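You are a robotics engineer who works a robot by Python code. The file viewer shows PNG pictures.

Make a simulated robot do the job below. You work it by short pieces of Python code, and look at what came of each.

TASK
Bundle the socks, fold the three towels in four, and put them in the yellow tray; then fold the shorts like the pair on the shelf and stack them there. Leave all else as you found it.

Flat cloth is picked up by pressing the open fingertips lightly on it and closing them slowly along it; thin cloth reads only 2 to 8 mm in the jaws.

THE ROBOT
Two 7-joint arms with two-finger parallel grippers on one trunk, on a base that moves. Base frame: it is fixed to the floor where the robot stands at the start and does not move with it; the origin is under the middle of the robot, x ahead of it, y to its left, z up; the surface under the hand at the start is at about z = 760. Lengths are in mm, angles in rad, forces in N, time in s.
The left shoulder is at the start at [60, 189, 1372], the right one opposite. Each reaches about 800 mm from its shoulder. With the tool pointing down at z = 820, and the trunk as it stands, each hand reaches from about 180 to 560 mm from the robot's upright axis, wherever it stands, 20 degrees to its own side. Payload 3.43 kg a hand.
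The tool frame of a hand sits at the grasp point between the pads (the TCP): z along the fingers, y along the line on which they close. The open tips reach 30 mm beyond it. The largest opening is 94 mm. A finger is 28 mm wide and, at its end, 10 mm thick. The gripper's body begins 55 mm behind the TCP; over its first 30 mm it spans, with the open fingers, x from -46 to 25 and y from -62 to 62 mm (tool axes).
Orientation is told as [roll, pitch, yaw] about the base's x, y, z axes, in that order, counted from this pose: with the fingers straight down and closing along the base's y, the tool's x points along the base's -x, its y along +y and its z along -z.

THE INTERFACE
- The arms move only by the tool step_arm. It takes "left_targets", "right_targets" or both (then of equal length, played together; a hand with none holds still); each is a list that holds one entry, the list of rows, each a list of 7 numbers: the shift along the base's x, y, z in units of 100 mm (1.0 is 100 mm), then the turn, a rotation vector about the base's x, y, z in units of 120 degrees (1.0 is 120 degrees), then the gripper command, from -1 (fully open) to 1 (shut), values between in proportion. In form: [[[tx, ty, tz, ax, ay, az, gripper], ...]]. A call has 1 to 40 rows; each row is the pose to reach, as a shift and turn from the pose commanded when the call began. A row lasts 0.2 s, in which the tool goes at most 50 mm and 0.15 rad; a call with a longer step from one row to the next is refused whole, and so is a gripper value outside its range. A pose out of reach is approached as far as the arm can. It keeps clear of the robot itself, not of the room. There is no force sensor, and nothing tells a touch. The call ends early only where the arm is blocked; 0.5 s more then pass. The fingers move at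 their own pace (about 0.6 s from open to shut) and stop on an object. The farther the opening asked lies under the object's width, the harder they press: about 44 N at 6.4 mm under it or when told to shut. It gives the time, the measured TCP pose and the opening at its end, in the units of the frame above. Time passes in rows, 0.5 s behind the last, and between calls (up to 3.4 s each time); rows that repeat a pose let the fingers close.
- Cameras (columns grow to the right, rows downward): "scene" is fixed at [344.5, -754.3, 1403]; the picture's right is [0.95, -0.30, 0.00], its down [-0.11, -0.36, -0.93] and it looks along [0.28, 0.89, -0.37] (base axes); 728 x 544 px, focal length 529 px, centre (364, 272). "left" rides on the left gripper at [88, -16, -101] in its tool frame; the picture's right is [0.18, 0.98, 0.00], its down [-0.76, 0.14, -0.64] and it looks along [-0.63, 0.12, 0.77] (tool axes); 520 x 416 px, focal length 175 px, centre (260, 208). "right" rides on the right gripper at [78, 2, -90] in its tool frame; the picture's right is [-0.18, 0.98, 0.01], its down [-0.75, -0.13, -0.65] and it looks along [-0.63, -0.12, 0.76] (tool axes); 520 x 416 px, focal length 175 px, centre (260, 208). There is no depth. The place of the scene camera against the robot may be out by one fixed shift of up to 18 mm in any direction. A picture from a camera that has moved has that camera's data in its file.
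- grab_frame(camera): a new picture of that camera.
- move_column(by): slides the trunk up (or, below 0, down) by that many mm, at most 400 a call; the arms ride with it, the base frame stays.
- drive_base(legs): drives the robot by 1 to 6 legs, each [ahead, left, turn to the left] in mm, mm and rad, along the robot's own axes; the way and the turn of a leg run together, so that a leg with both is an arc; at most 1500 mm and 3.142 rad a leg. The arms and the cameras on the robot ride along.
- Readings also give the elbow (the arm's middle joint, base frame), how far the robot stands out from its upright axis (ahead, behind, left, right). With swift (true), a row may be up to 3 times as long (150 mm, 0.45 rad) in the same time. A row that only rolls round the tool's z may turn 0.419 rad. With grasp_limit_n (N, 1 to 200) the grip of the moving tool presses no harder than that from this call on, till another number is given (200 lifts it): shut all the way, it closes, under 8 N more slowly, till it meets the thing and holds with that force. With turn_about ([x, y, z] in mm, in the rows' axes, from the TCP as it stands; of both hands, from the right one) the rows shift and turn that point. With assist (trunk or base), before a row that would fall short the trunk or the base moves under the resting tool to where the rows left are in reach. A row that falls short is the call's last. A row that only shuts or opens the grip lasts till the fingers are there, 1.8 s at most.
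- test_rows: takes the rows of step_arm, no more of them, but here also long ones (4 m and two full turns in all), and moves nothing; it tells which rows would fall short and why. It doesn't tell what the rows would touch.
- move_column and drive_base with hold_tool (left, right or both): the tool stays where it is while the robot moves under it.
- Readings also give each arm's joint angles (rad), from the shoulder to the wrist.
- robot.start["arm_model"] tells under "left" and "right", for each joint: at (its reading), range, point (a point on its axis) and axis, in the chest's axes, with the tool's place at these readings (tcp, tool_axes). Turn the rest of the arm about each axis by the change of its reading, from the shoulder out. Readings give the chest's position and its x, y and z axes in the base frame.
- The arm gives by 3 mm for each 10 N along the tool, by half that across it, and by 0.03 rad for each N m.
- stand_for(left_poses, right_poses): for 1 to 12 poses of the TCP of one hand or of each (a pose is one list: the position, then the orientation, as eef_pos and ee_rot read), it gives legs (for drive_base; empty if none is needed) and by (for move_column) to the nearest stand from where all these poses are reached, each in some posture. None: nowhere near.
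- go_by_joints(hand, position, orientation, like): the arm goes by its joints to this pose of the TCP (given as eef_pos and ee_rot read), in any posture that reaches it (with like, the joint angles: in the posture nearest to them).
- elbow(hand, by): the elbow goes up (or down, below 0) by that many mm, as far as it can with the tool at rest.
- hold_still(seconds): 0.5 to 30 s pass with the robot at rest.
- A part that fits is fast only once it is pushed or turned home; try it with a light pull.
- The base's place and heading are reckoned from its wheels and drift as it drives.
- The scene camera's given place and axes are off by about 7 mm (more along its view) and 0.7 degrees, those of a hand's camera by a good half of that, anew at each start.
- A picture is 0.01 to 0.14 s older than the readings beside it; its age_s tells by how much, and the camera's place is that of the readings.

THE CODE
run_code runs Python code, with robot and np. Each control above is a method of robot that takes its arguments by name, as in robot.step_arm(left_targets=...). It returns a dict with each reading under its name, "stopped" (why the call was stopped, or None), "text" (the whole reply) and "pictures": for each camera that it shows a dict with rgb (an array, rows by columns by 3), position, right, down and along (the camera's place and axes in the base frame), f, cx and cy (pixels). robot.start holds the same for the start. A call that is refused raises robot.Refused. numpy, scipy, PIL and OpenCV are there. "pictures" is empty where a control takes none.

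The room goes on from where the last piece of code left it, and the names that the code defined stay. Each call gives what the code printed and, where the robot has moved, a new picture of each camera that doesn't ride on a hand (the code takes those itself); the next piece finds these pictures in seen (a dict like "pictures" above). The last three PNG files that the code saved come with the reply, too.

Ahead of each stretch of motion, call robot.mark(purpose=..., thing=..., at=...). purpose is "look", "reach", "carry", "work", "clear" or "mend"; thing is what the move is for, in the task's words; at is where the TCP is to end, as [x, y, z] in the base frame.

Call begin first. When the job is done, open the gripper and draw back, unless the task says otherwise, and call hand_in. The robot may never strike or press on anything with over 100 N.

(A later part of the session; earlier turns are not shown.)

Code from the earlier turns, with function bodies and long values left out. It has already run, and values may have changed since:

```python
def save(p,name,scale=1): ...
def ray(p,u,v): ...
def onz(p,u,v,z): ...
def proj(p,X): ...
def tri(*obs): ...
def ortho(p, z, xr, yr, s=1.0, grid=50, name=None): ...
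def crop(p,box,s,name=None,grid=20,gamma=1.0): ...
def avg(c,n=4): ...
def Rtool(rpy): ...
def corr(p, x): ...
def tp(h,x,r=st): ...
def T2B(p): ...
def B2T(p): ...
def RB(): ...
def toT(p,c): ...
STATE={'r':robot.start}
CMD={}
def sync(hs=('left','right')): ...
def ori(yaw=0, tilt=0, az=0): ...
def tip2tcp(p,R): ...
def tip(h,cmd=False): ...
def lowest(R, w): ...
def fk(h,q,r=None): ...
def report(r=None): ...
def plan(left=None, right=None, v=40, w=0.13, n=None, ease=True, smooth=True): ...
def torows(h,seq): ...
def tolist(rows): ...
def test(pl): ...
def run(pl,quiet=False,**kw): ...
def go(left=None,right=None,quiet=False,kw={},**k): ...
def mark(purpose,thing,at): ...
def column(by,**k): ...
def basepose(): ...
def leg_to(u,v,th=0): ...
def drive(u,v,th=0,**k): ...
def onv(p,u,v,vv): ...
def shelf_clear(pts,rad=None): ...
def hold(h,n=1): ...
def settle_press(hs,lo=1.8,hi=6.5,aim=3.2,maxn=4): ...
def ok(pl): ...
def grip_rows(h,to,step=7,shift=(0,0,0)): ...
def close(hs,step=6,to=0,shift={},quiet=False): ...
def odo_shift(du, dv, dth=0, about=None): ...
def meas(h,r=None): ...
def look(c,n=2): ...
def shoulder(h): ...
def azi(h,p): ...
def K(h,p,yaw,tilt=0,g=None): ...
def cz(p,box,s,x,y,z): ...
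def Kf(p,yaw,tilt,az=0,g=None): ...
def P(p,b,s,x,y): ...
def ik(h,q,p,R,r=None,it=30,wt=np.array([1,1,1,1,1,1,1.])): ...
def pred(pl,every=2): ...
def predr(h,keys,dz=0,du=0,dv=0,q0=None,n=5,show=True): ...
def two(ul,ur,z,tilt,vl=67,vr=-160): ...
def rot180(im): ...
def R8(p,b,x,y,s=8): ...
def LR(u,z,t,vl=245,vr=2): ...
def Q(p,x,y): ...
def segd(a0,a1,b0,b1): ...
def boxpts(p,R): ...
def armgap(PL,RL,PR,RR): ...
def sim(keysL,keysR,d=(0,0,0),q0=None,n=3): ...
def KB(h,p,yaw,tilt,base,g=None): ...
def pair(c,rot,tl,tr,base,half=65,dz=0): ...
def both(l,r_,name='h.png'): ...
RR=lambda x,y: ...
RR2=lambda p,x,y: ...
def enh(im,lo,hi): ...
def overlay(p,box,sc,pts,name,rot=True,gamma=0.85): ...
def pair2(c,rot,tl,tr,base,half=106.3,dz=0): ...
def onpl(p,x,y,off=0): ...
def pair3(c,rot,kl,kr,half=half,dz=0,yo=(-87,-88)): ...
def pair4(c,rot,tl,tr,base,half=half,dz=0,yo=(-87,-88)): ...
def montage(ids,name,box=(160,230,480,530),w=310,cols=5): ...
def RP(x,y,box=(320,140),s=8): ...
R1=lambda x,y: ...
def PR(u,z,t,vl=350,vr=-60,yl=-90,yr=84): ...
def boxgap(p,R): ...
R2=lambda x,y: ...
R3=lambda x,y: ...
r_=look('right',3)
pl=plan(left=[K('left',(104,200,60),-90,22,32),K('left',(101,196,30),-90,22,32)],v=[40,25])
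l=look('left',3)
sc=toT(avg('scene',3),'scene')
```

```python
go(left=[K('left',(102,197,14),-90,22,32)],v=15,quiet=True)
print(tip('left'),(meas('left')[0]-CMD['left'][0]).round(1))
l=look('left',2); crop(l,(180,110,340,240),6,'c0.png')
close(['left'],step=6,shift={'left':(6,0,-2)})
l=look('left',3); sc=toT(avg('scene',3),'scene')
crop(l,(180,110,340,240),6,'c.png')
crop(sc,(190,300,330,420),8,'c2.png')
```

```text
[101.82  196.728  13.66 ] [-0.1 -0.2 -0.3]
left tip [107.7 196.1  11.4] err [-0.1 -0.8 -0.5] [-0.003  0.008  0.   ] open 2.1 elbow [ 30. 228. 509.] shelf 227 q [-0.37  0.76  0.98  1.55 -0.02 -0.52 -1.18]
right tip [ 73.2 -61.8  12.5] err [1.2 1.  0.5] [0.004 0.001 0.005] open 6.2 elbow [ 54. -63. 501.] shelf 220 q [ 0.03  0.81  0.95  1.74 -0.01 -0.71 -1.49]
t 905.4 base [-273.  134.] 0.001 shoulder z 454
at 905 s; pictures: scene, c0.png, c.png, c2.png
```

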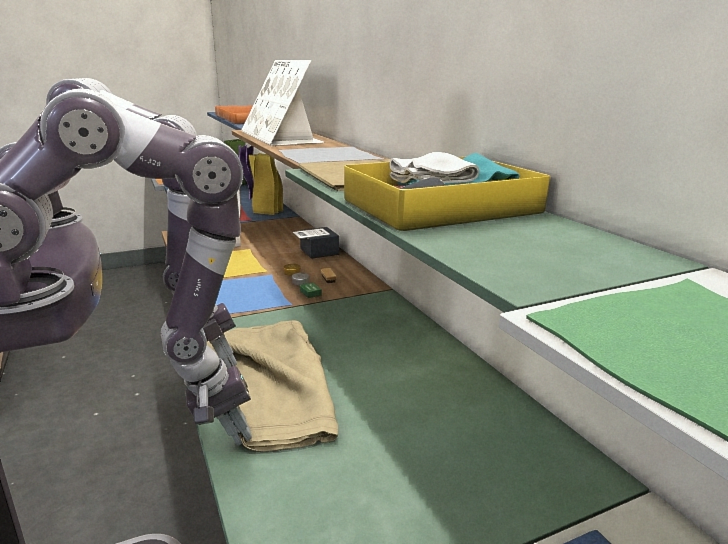

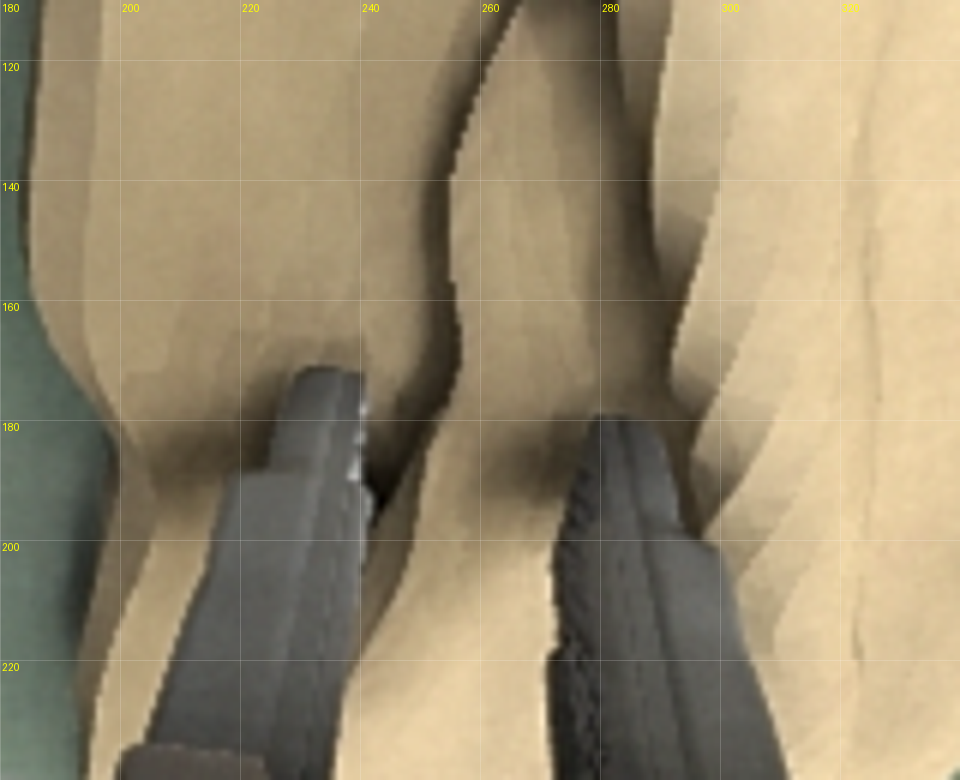

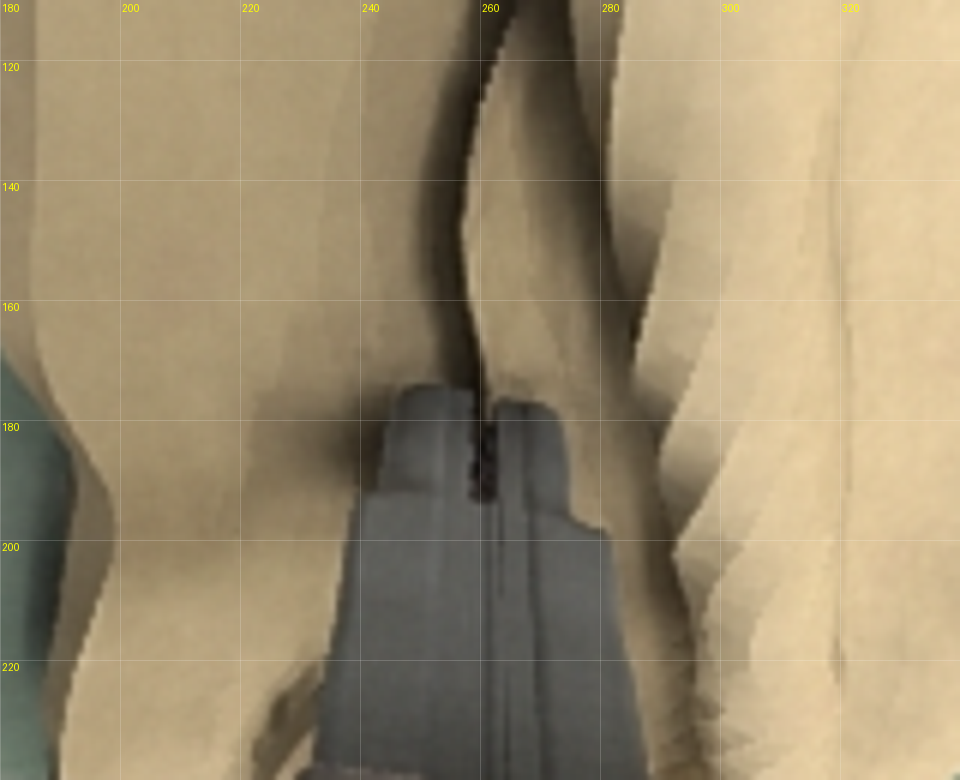

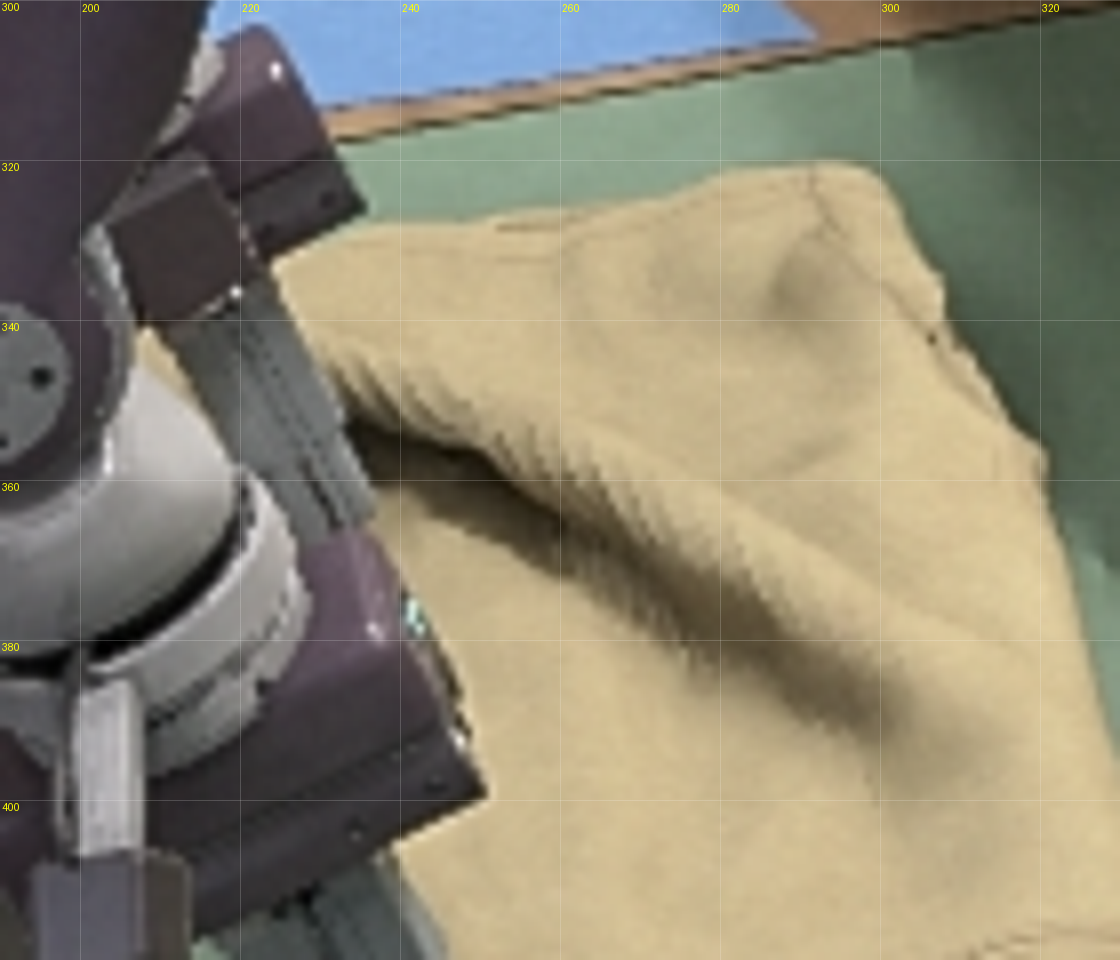

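```python
mark('work','shorts',(58,200,18))
pl=plan(left=[K('left',(92,198,28),-90,22),K('left',(62,201,24),-90,22)],v=15)
print(ok(pl)); run(pl)
l=look('left',3); r_=look('right',2); sc=toT(avg('scene',3),'scene')
both(l,r_)
ortho(l,10,(0,340),(0,400),3,20,'o.png')
crop(sc,(180,300,360,460),6,'c2.png')
```

```text
6 rows: every row is in reach
True
left tip [ 62.3 200.2  23.9] err [ 0.4 -0.9 -0. ] [0.002 0.005 0.003] open 2.1 elbow [ 16. 220. 519.] shelf 253 q [-0.42  0.67  1.07  1.67  0.   -0.65 -1.15]
right tip [ 73.1 -61.7  12.3] err [1.  1.4 0.3] [-0.005 -0.004  0.005] open 6.2 elbow [ 54. -60. 499.] shelf 220 q [ 0.02  0.81  0.95  1.74  0.01 -0.72 -1.5 ]
t 907.0 base [-273.  134.] -0.001 shoulder z 454
at 907 s; pictures: scene, h.png, o.png, c2.png
```

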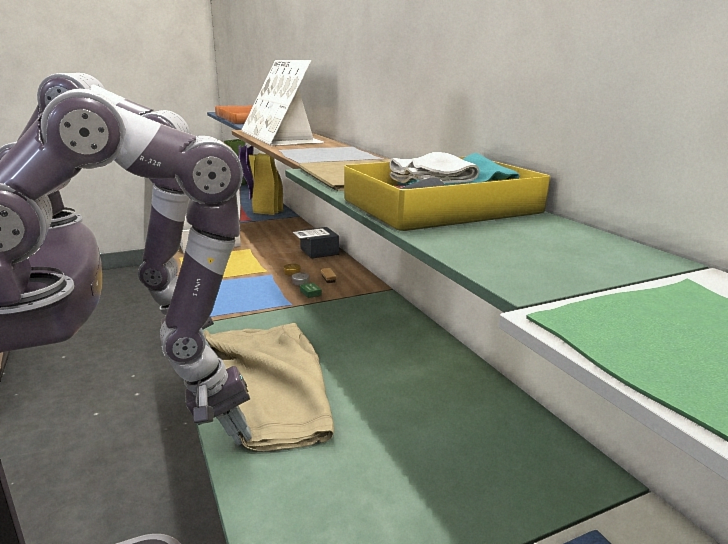

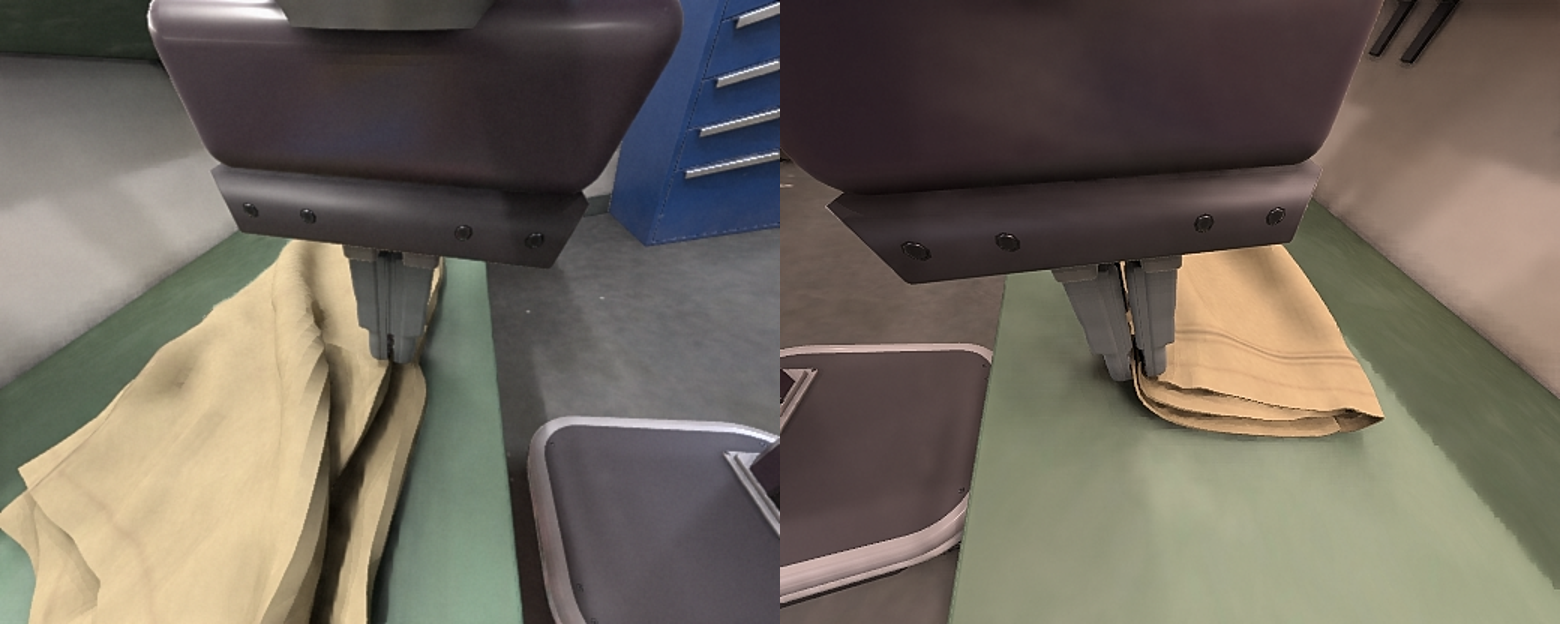

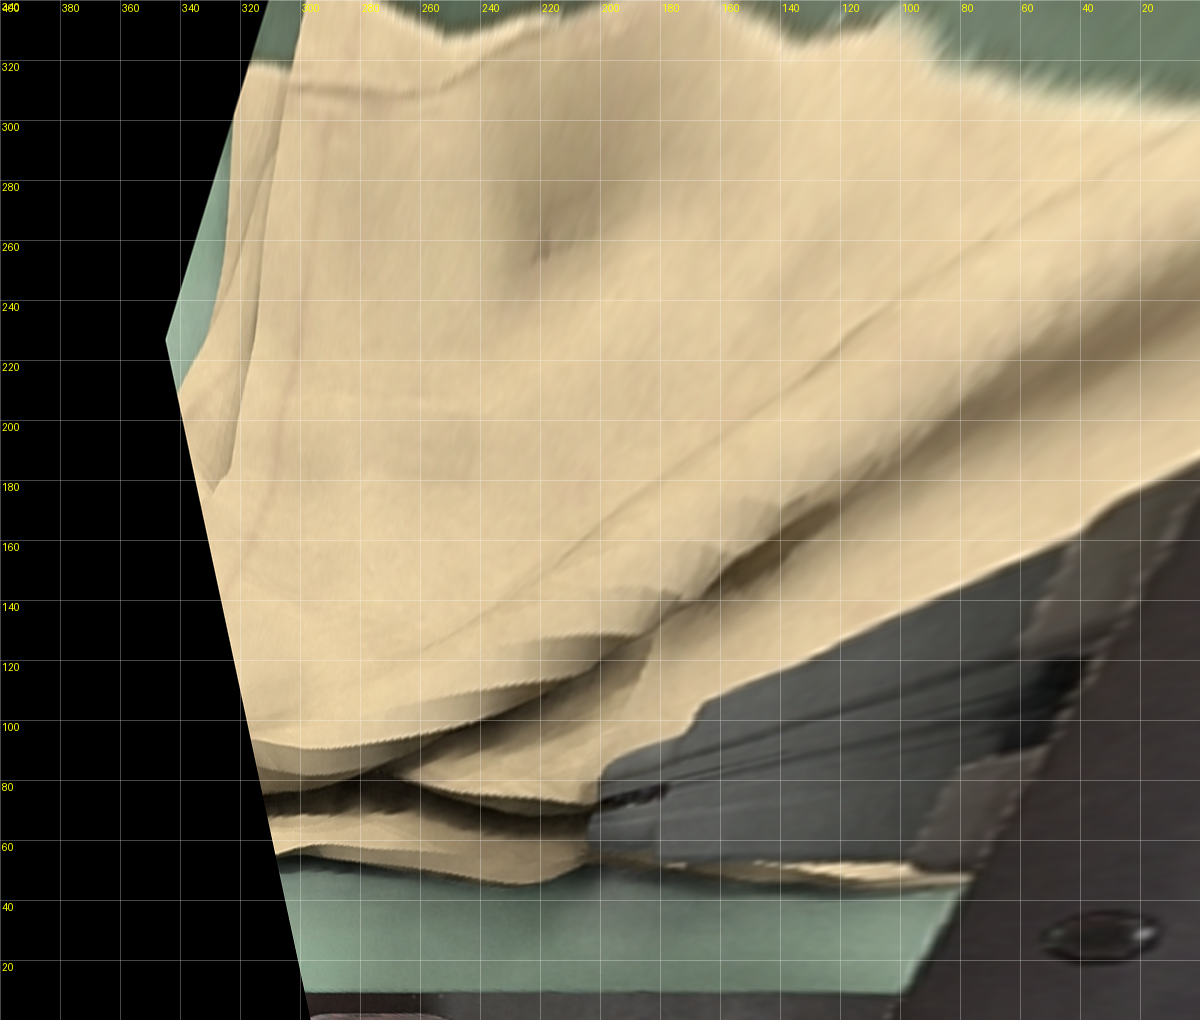

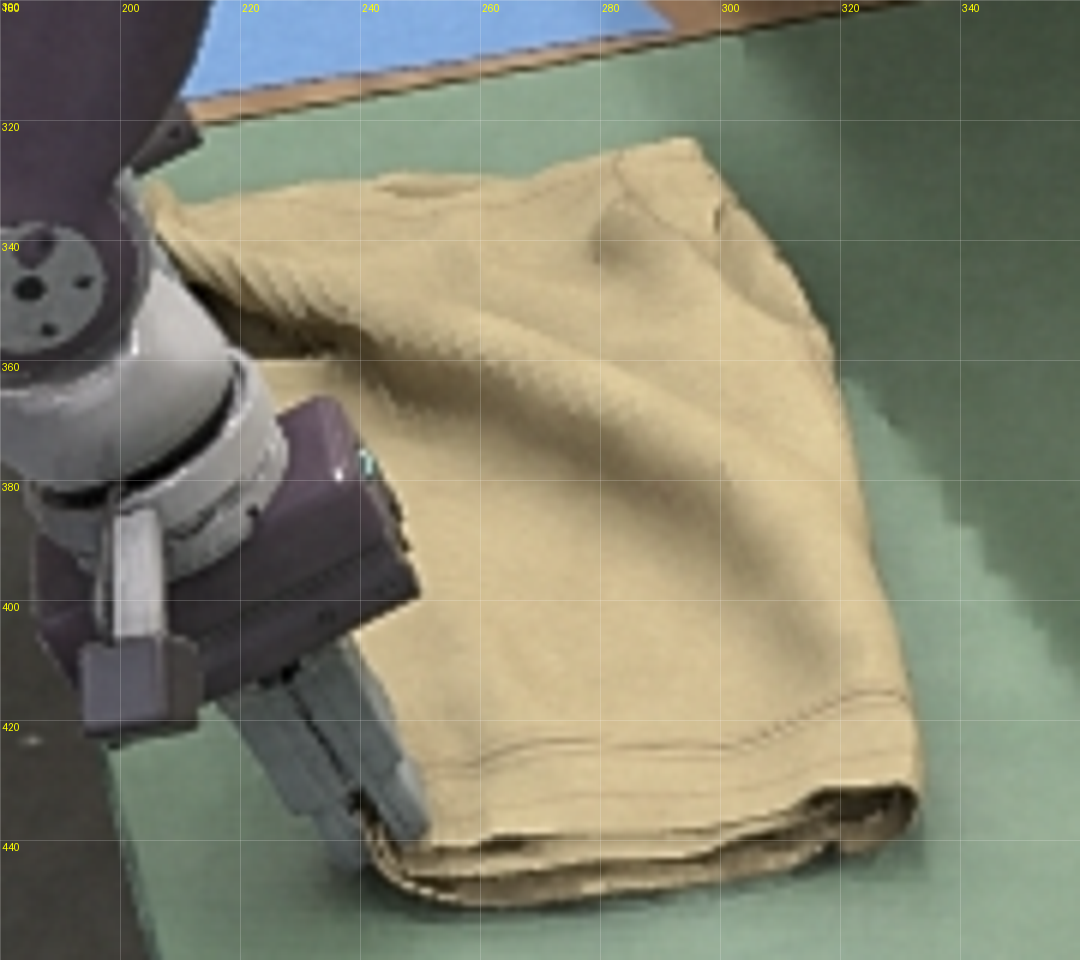

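```python
go(left=[K('left',(50,201,14),-90,22)],v=12,quiet=True)
mark('clear','shorts',(60,215,110))
pl=plan(left=[K('left',(48,201,15),-90,22,26),K('left',(44,203,36),-90,22,36),K('left',(90,215,120),-90,18,44)],v=[10,20,40])
print(ok(pl)); run(pl)
l=look('left',3); r_=look('right',2); sc=toT(avg('scene',3),'scene')
both(l,r_)
ortho(l,10,(0,340),(0,400),3,20,'o.png')
crop(sc,(180,300,360,460),6,'c2.png')
```

```text
7 rows: every row is in reach
True
left tip [ 89.4 214.9 119.6] err [-0.5  0.1 -0.4] [-0.008  0.003 -0.003] open 44.2 elbow [ -7. 251. 621.] shelf 249 q [-0.34  0.35  0.89  1.92 -0.04 -0.34 -1.2 ]
right tip [ 73.1 -61.5  12.5] err [1.  1.6 0.4] [-0.007 -0.004  0.007] open 6.2 elbow [ 54. -59. 500.] shelf 220 q [ 0.01  0.81  0.95  1.74  0.01 -0.72 -1.5 ]
t 910.4 base [-273.  134.] -0.001 shoulder z 454
at 910 s; pictures: scene, h.png, o.png, c2.png
```

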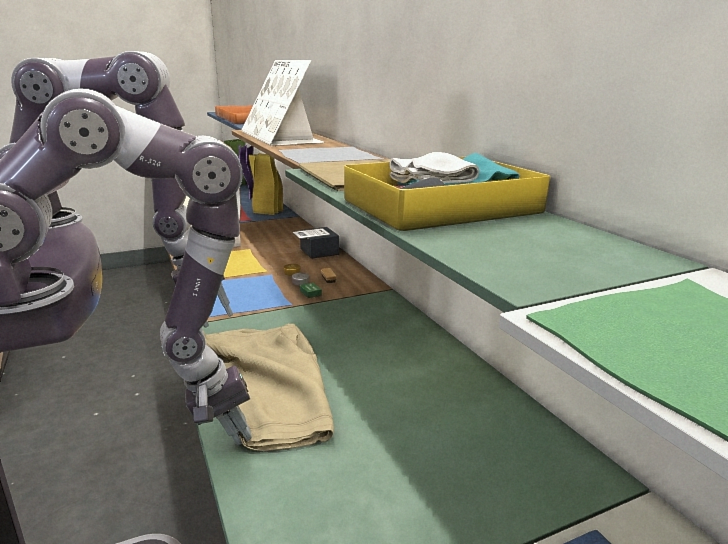

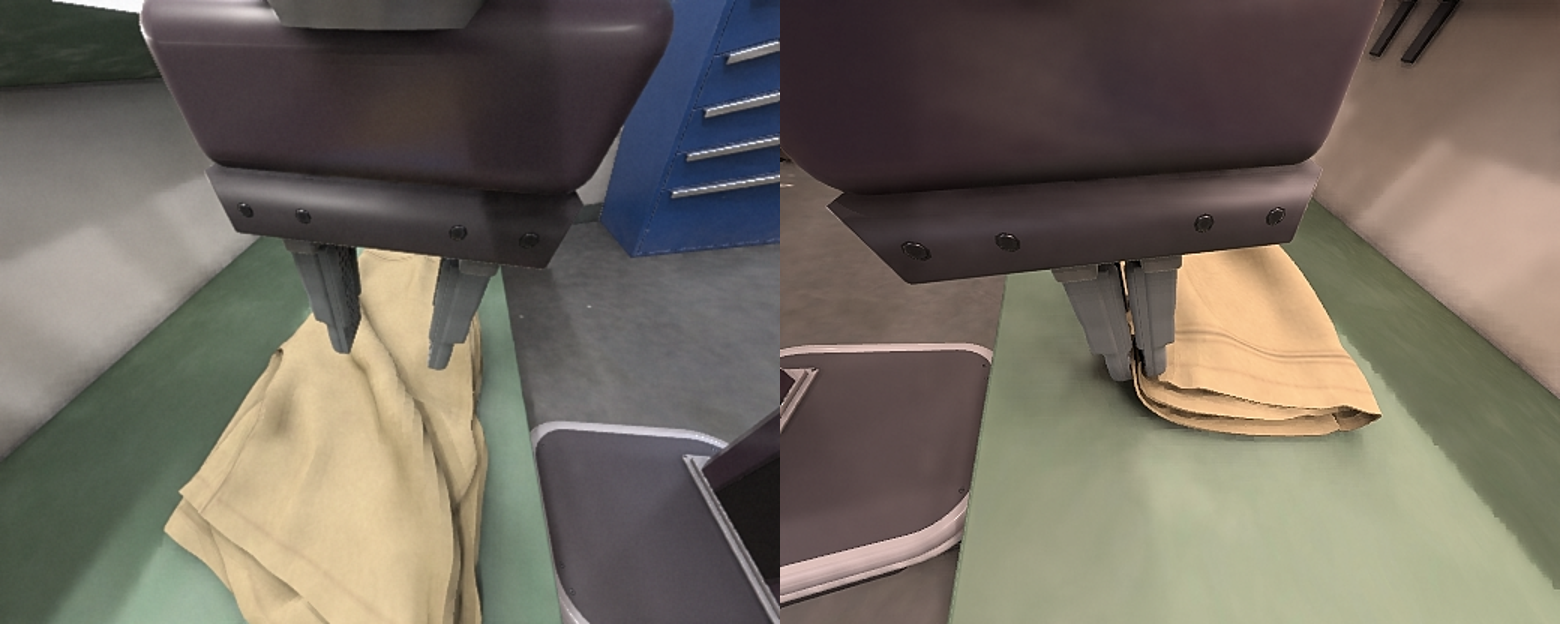

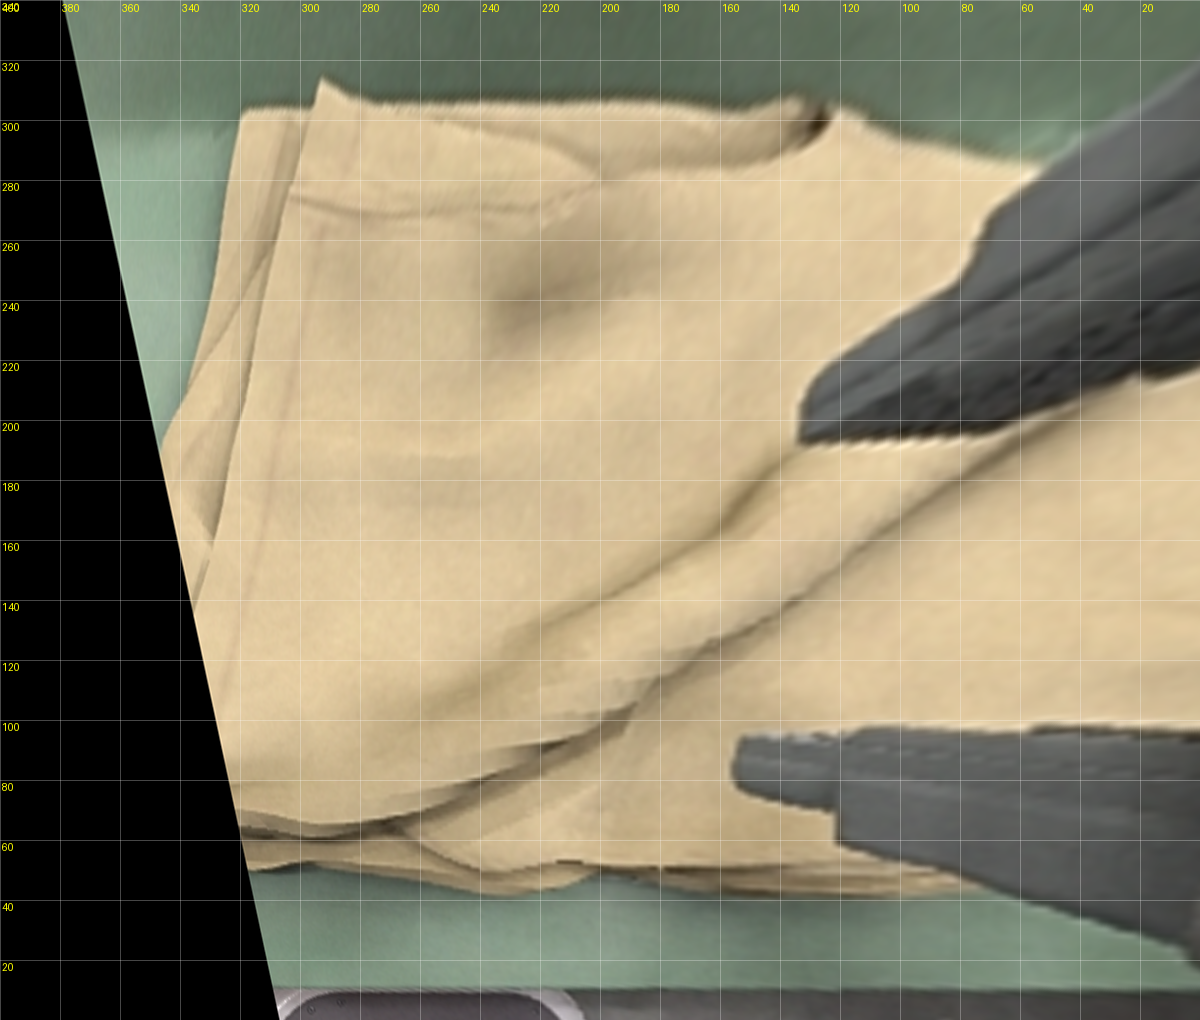

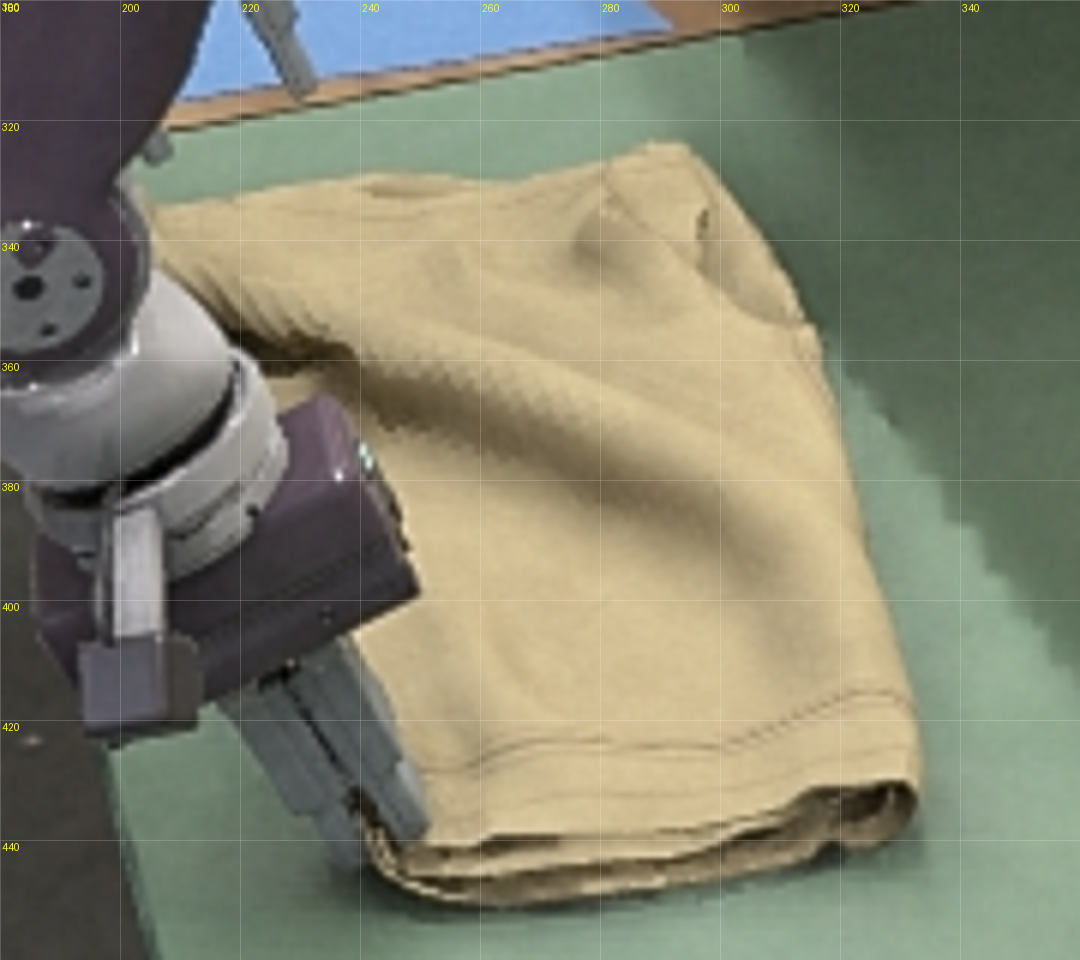

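```python
ortho(r_,6,(0,320),(-180,120),4,20,'o.png')
ortho(sc,6,(0,360),(-180,420),2.2,20,'o2.png')
crop(l,(290,80,440,230),7,'c.png')
print(np.round(l['position']),np.round(r_['position']))
```

```text
[ 40. 314. 232.] [  27. -138.  130.]
at 910 s; pictures: o.png, o2.png, c.png
```

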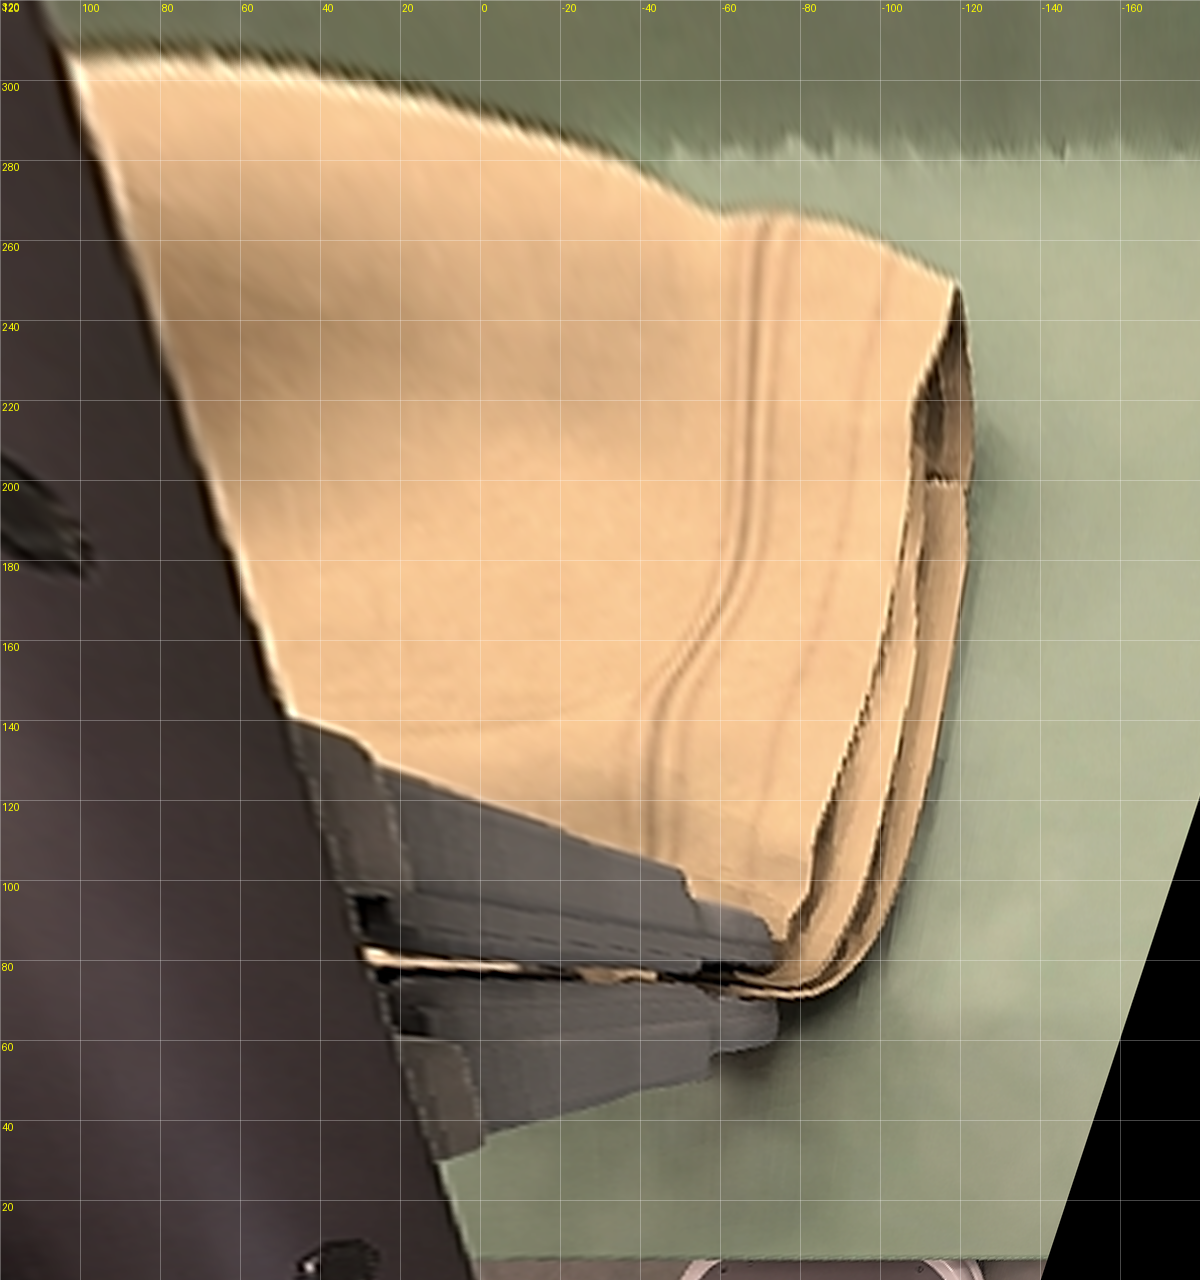

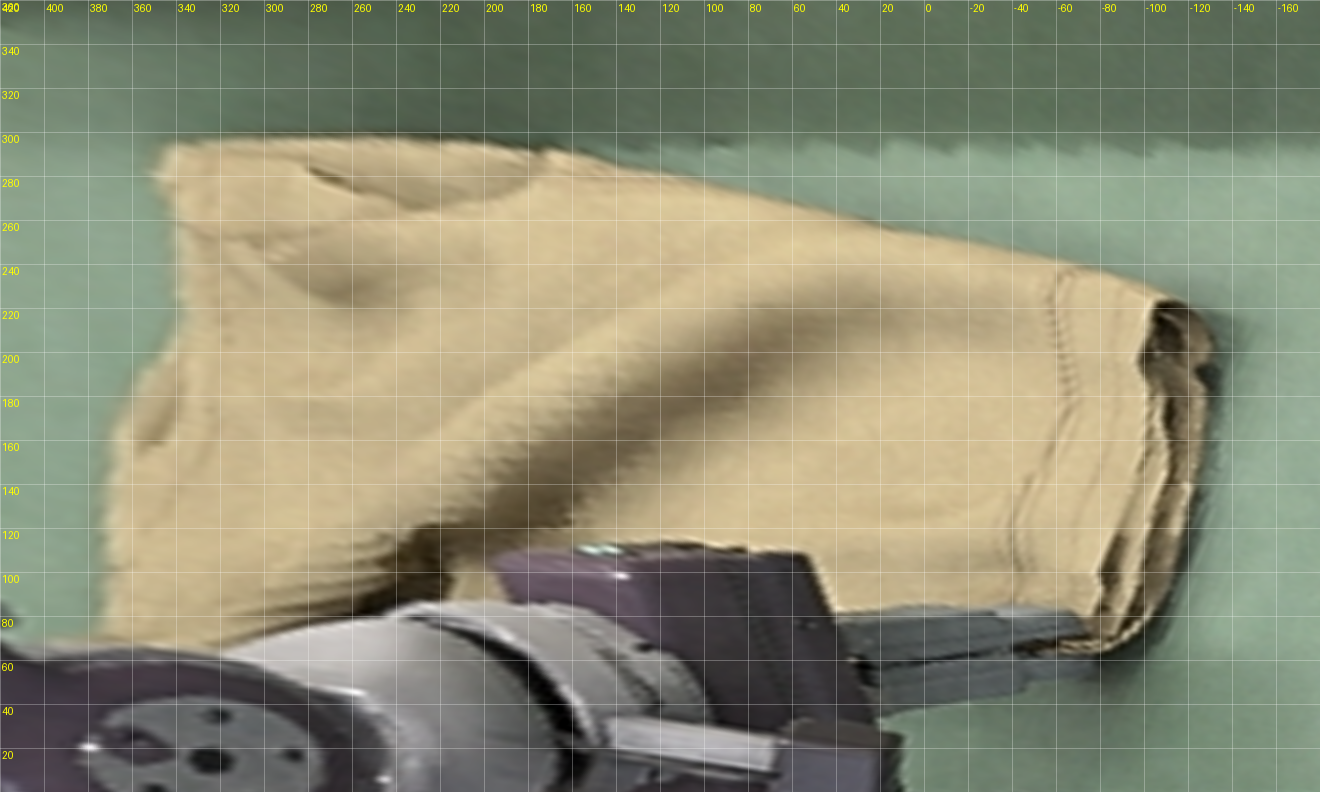

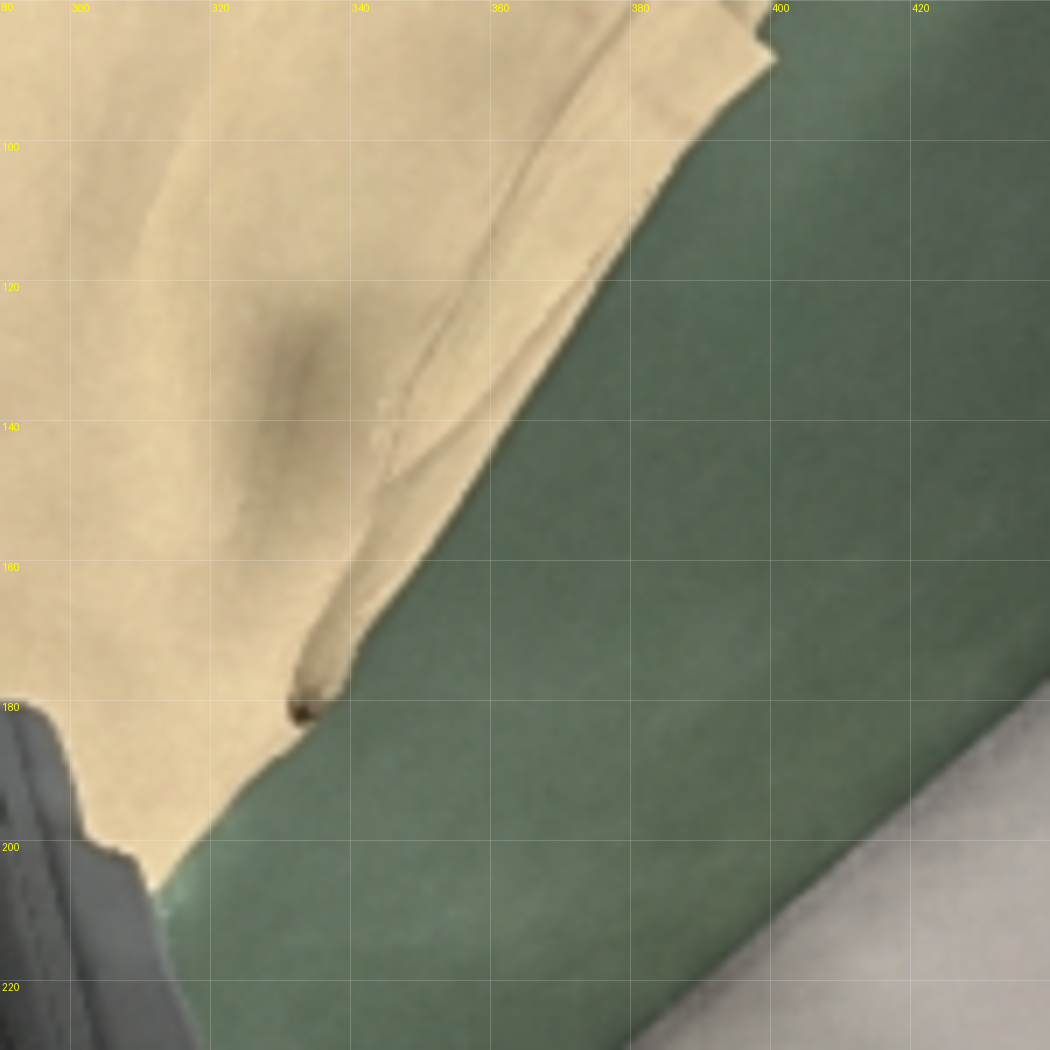

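```python
print('crotch',tri((l,335,181),(sc,315,354)))
print('band centre corner', tri((r_,260,208),(sc,332,431))[1] if 0 else '')
def cfg(kl,kr,base,sz,q0=None):
    r=dict(STATE['r']); cur_b=np.array([-273.,134.]); 
    d=np.array([base[0]-cur_b[0],base[1]-cur_b[1],sz-454.])
    r['chest position']=list(np.array(r['chest position'])+RB()@d)
    F={};es=[];qs={}
    for h,k in(('left',kl),('right',kr)):
        q=np.array(q0[h]) if q0 else np.array(r[h+'_joint angles'])
        q,e=ik(h,q,np.array(k[0],float)-30*k[1][:,2],k[1],r,it=60); F[h]=fk(h,q,r); es.append(round(e)); qs[h]=q
    return es,armgap(*F['left'],*F['right']),[round(shelf_clear(F[h][0])) for h in F],qs
q0={'left':np.array([-0.3,0.9,0.8,1.2,0,-0.3,-1.2]),'right':np.array([-0.6,0.7,1.0,1.7,0,-0.8,2.2])}
for base in((-273,134),(-230,134),(-230,200),(-200,200),(-200,250),(-230,250),(-180,290)):
  for sz in (454,400):
    for tl,al in((0,0),(15,-100)):
      for tr in (22,):
        kl=Kf((288,150,8),-100,tl,al); kr=KB('right',(58,205,8),-95,tr,base)
        es,g,s,qs=cfg(kl,kr,base,sz,q0)
        print(base,sz,tl,tr,'res',es,'gap',g,'shelf',s,qs['left'].round(1),qs['right'].round(1))
```

```text
crotch (array([282.3, 143.1,  24.9]), [1.3, 1.3])
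band centre corner 
(-273, 134) 454 0 22 res [0, 0] gap (-16, 128) shelf [65, 272] [-0.3  1.5  0.1  0.8  0.   0.8 -1.4] [-0.8  0.9  0.8  1.5  0.  -0.5  2.4]
(-273, 134) 454 15 22 res [0, 0] gap (11, 132) shelf [59, 272] [-0.2  1.7 -0.3  1.  -2.7 -0.7  1.3] [-0.8  0.9  0.8  1.5  0.  -0.5  2.4]
(-273, 134) 400 0 22 res [0, 0] gap (-10, 128) shelf [65, 278] [-0.3  1.3  0.1  0.9  0.   0.8 -1.4] [-0.8  0.7  0.8  1.7  0.  -0.4  2.4]
(-273, 134) 400 15 22 res [0, 0] gap (17, 132) shelf [59, 278] [-0.2  1.6 -0.3  1.2 -2.7 -0.7  1.3] [-0.8  0.7  0.8  1.7  0.  -0.4  2.4]
(-230, 134) 454 0 22 res [0, 0] gap (-12, 126) shelf [49, 257] [-0.4  1.3  0.2  1.   0.   0.6 -1.4] [-0.9  0.8  0.9  1.6  0.  -0.6  2.5]
(-230, 134) 454 15 22 res [0, 0] gap (11, 130) shelf [38, 257] [-0.2  1.6 -0.3  1.3 -2.6 -0.5  1.2] [-0.9  0.8  0.9  1.6  0.  -0.6  2.5]
(-230, 134) 400 0 22 res [0, 0] gap (-7, 126) shelf [52, 262] [-0.4  1.2  0.3  1.1  0.   0.6 -1.4] [-0.9  0.6  0.9  1.7  0.  -0.5  2.5]
(-230, 134) 400 15 22 res [0, 0] gap (15, 129) shelf [41, 262] [-0.2  1.4 -0.3  1.5 -2.6 -0.6  1.2] [-0.9  0.6  0.9  1.7  0.  -0.5  2.5]
(-230, 200) 454 0 22 res [0, 0] gap (-18, 130) shelf [58, 242] [-0.5  1.4  0.2  0.8  0.   0.7 -1.3] [-0.7  0.8  1.   1.7  0.  -0.7  2.4]
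(-230, 200) 454 15 22 res [0, 0] gap (13, 133) shelf [46, 242] [-0.4  1.6 -0.3  1.2 -2.7 -0.6  1.4] [-0.7  0.8  1.   1.7  0.  -0.7  2.4]
(-230, 200) 400 0 22 res [0, 0] gap (-10, 129) shelf [59, 249] [-0.5  1.3  0.2  1.   0.   0.7 -1.3] [-0.7  0.6  1.   1.8  0.  -0.6  2.4]
(-230, 200) 400 15 22 res [0, 0] gap (20, 133) shelf [47, 249] [-0.4  1.5 -0.3  1.4 -2.7 -0.6  1.4] [-0.7  0.6  1.   1.8  0.  -0.6  2.4]
(-200, 200) 454 0 22 res [0, 0] gap (-30, 128) shelf [46, 230] [-0.5  1.3  0.2  1.   0.   0.6 -1.2] [-0.8  0.8  1.   1.7  0.  -0.8  2.4]
(-200, 200) 454 15 22 res [0, 0] gap (2, 132) shelf [32, 230] [-0.4  1.6 -0.3  1.4 -2.6 -0.5  1.3] [-0.8  0.8  1.   1.7  0.  -0.8  2.4]
(-200, 200) 400 0 22 res [0, 0] gap (-15, 128) shelf [48, 238] [-0.5  1.2  0.2  1.1  0.   0.6 -1.2] [-0.8  0.6  1.   1.9  0.  -0.7  2.4]
(-200, 200) 400 15 22 res [0, 0] gap (15, 132) shelf [35, 238] [-0.4  1.4 -0.3  1.5 -2.6 -0.5  1.3] [-0.8  0.6  1.   1.9  0.  -0.7  2.4]
(-200, 250) 454 0 22 res [0, 0] gap (-30, 132) shelf [52, 213] [-0.6  1.6 -0.1  1.   0.   0.7 -1.2] [-0.6  0.8  1.1  1.7  0.  -0.9  2.3]
(-200, 250) 454 15 22 res [0, 0] gap (-3, 135) shelf [40, 213] [-0.5  1.6 -0.3  1.3 -2.6 -0.5  1.4] [-0.6  0.8  1.1  1.7  0.  -0.9  2.3]
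(-200, 250) 400 0 22 res [0, 0] gap (-19, 132) shelf [53, 221] [-0.6  1.4 -0.1  1.2  0.   0.7 -1.2] [-0.6  0.6  1.1  1.9  0.  -0.8  2.3]
(-200, 250) 400 15 22 res [0, 0] gap (11, 135) shelf [42, 221] [-0.5  1.5 -0.3  1.4 -2.6 -0.5  1.5] [-0.6  0.6  1.1  1.9  0.  -0.8  2.3]
(-230, 250) 454 0 22 res [0, 0] gap (-18, 133) shelf [66, 228] [-0.6  1.7 -0.1  0.7  0.   0.8 -1.2] [-0.6  0.8  1.1  1.7  0.  -0.8  2.2]
(-230, 250) 454 15 22 res [0, 0] gap (14, 136) shelf [54, 228] [-0.5  1.7 -0.3  1.  -2.7 -0.7  1.5] [-0.6  0.8  1.1  1.7  0.  -0.8  2.2]
(-230, 250) 400 0 22 res [0, 0] gap (-11, 133) shelf [64, 236] [-0.6  1.5 -0.   0.9  0.   0.8 -1.2] [-0.6  0.6  1.   1.9  0.  -0.7  2.2]
(-230, 250) 400 15 22 res [0, 0] gap (22, 136) shelf [54, 236] [-0.5  1.5 -0.3  1.2 -2.7 -0.7  1.5] [-0.6  0.6  1.   1.9  0.  -0.7  2.2]
(-180, 290) 454 0 22 res [0, 0] gap (-41, 134) shelf [53, 184] [-0.7  1.7 -0.3  1.1  0.   0.7 -1.1] [-0.5  0.8  1.2  1.8  0.  -1.   2.2]
(-180, 290) 454 15 22 res [0, 0] gap (-14, 137) shelf [39, 184] [-0.6  1.6 -0.3  1.2 -2.6 -0.5  1.5] [-0.5  0.8  1.2  1.8  0.  -1.   2.2]
(-180, 290) 400 0 22 res [0, 0] gap (-31, 134) shelf [53, 192] [-0.7  1.5 -0.3  1.2  0.   0.7 -1.1] [-0.5  0.6  1.2  2.   0.  -1.   2.2]
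(-180, 290) 400 15 22 res [0, 0] gap (-5, 137) shelf [41, 192] [-0.6  1.5 -0.3  1.4 -2.7 -0.5  1.6] [-0.5  0.6  1.2  2.   0.  -1.   2.2]
at 910 s; pictures: none, as the robot has not moved
```

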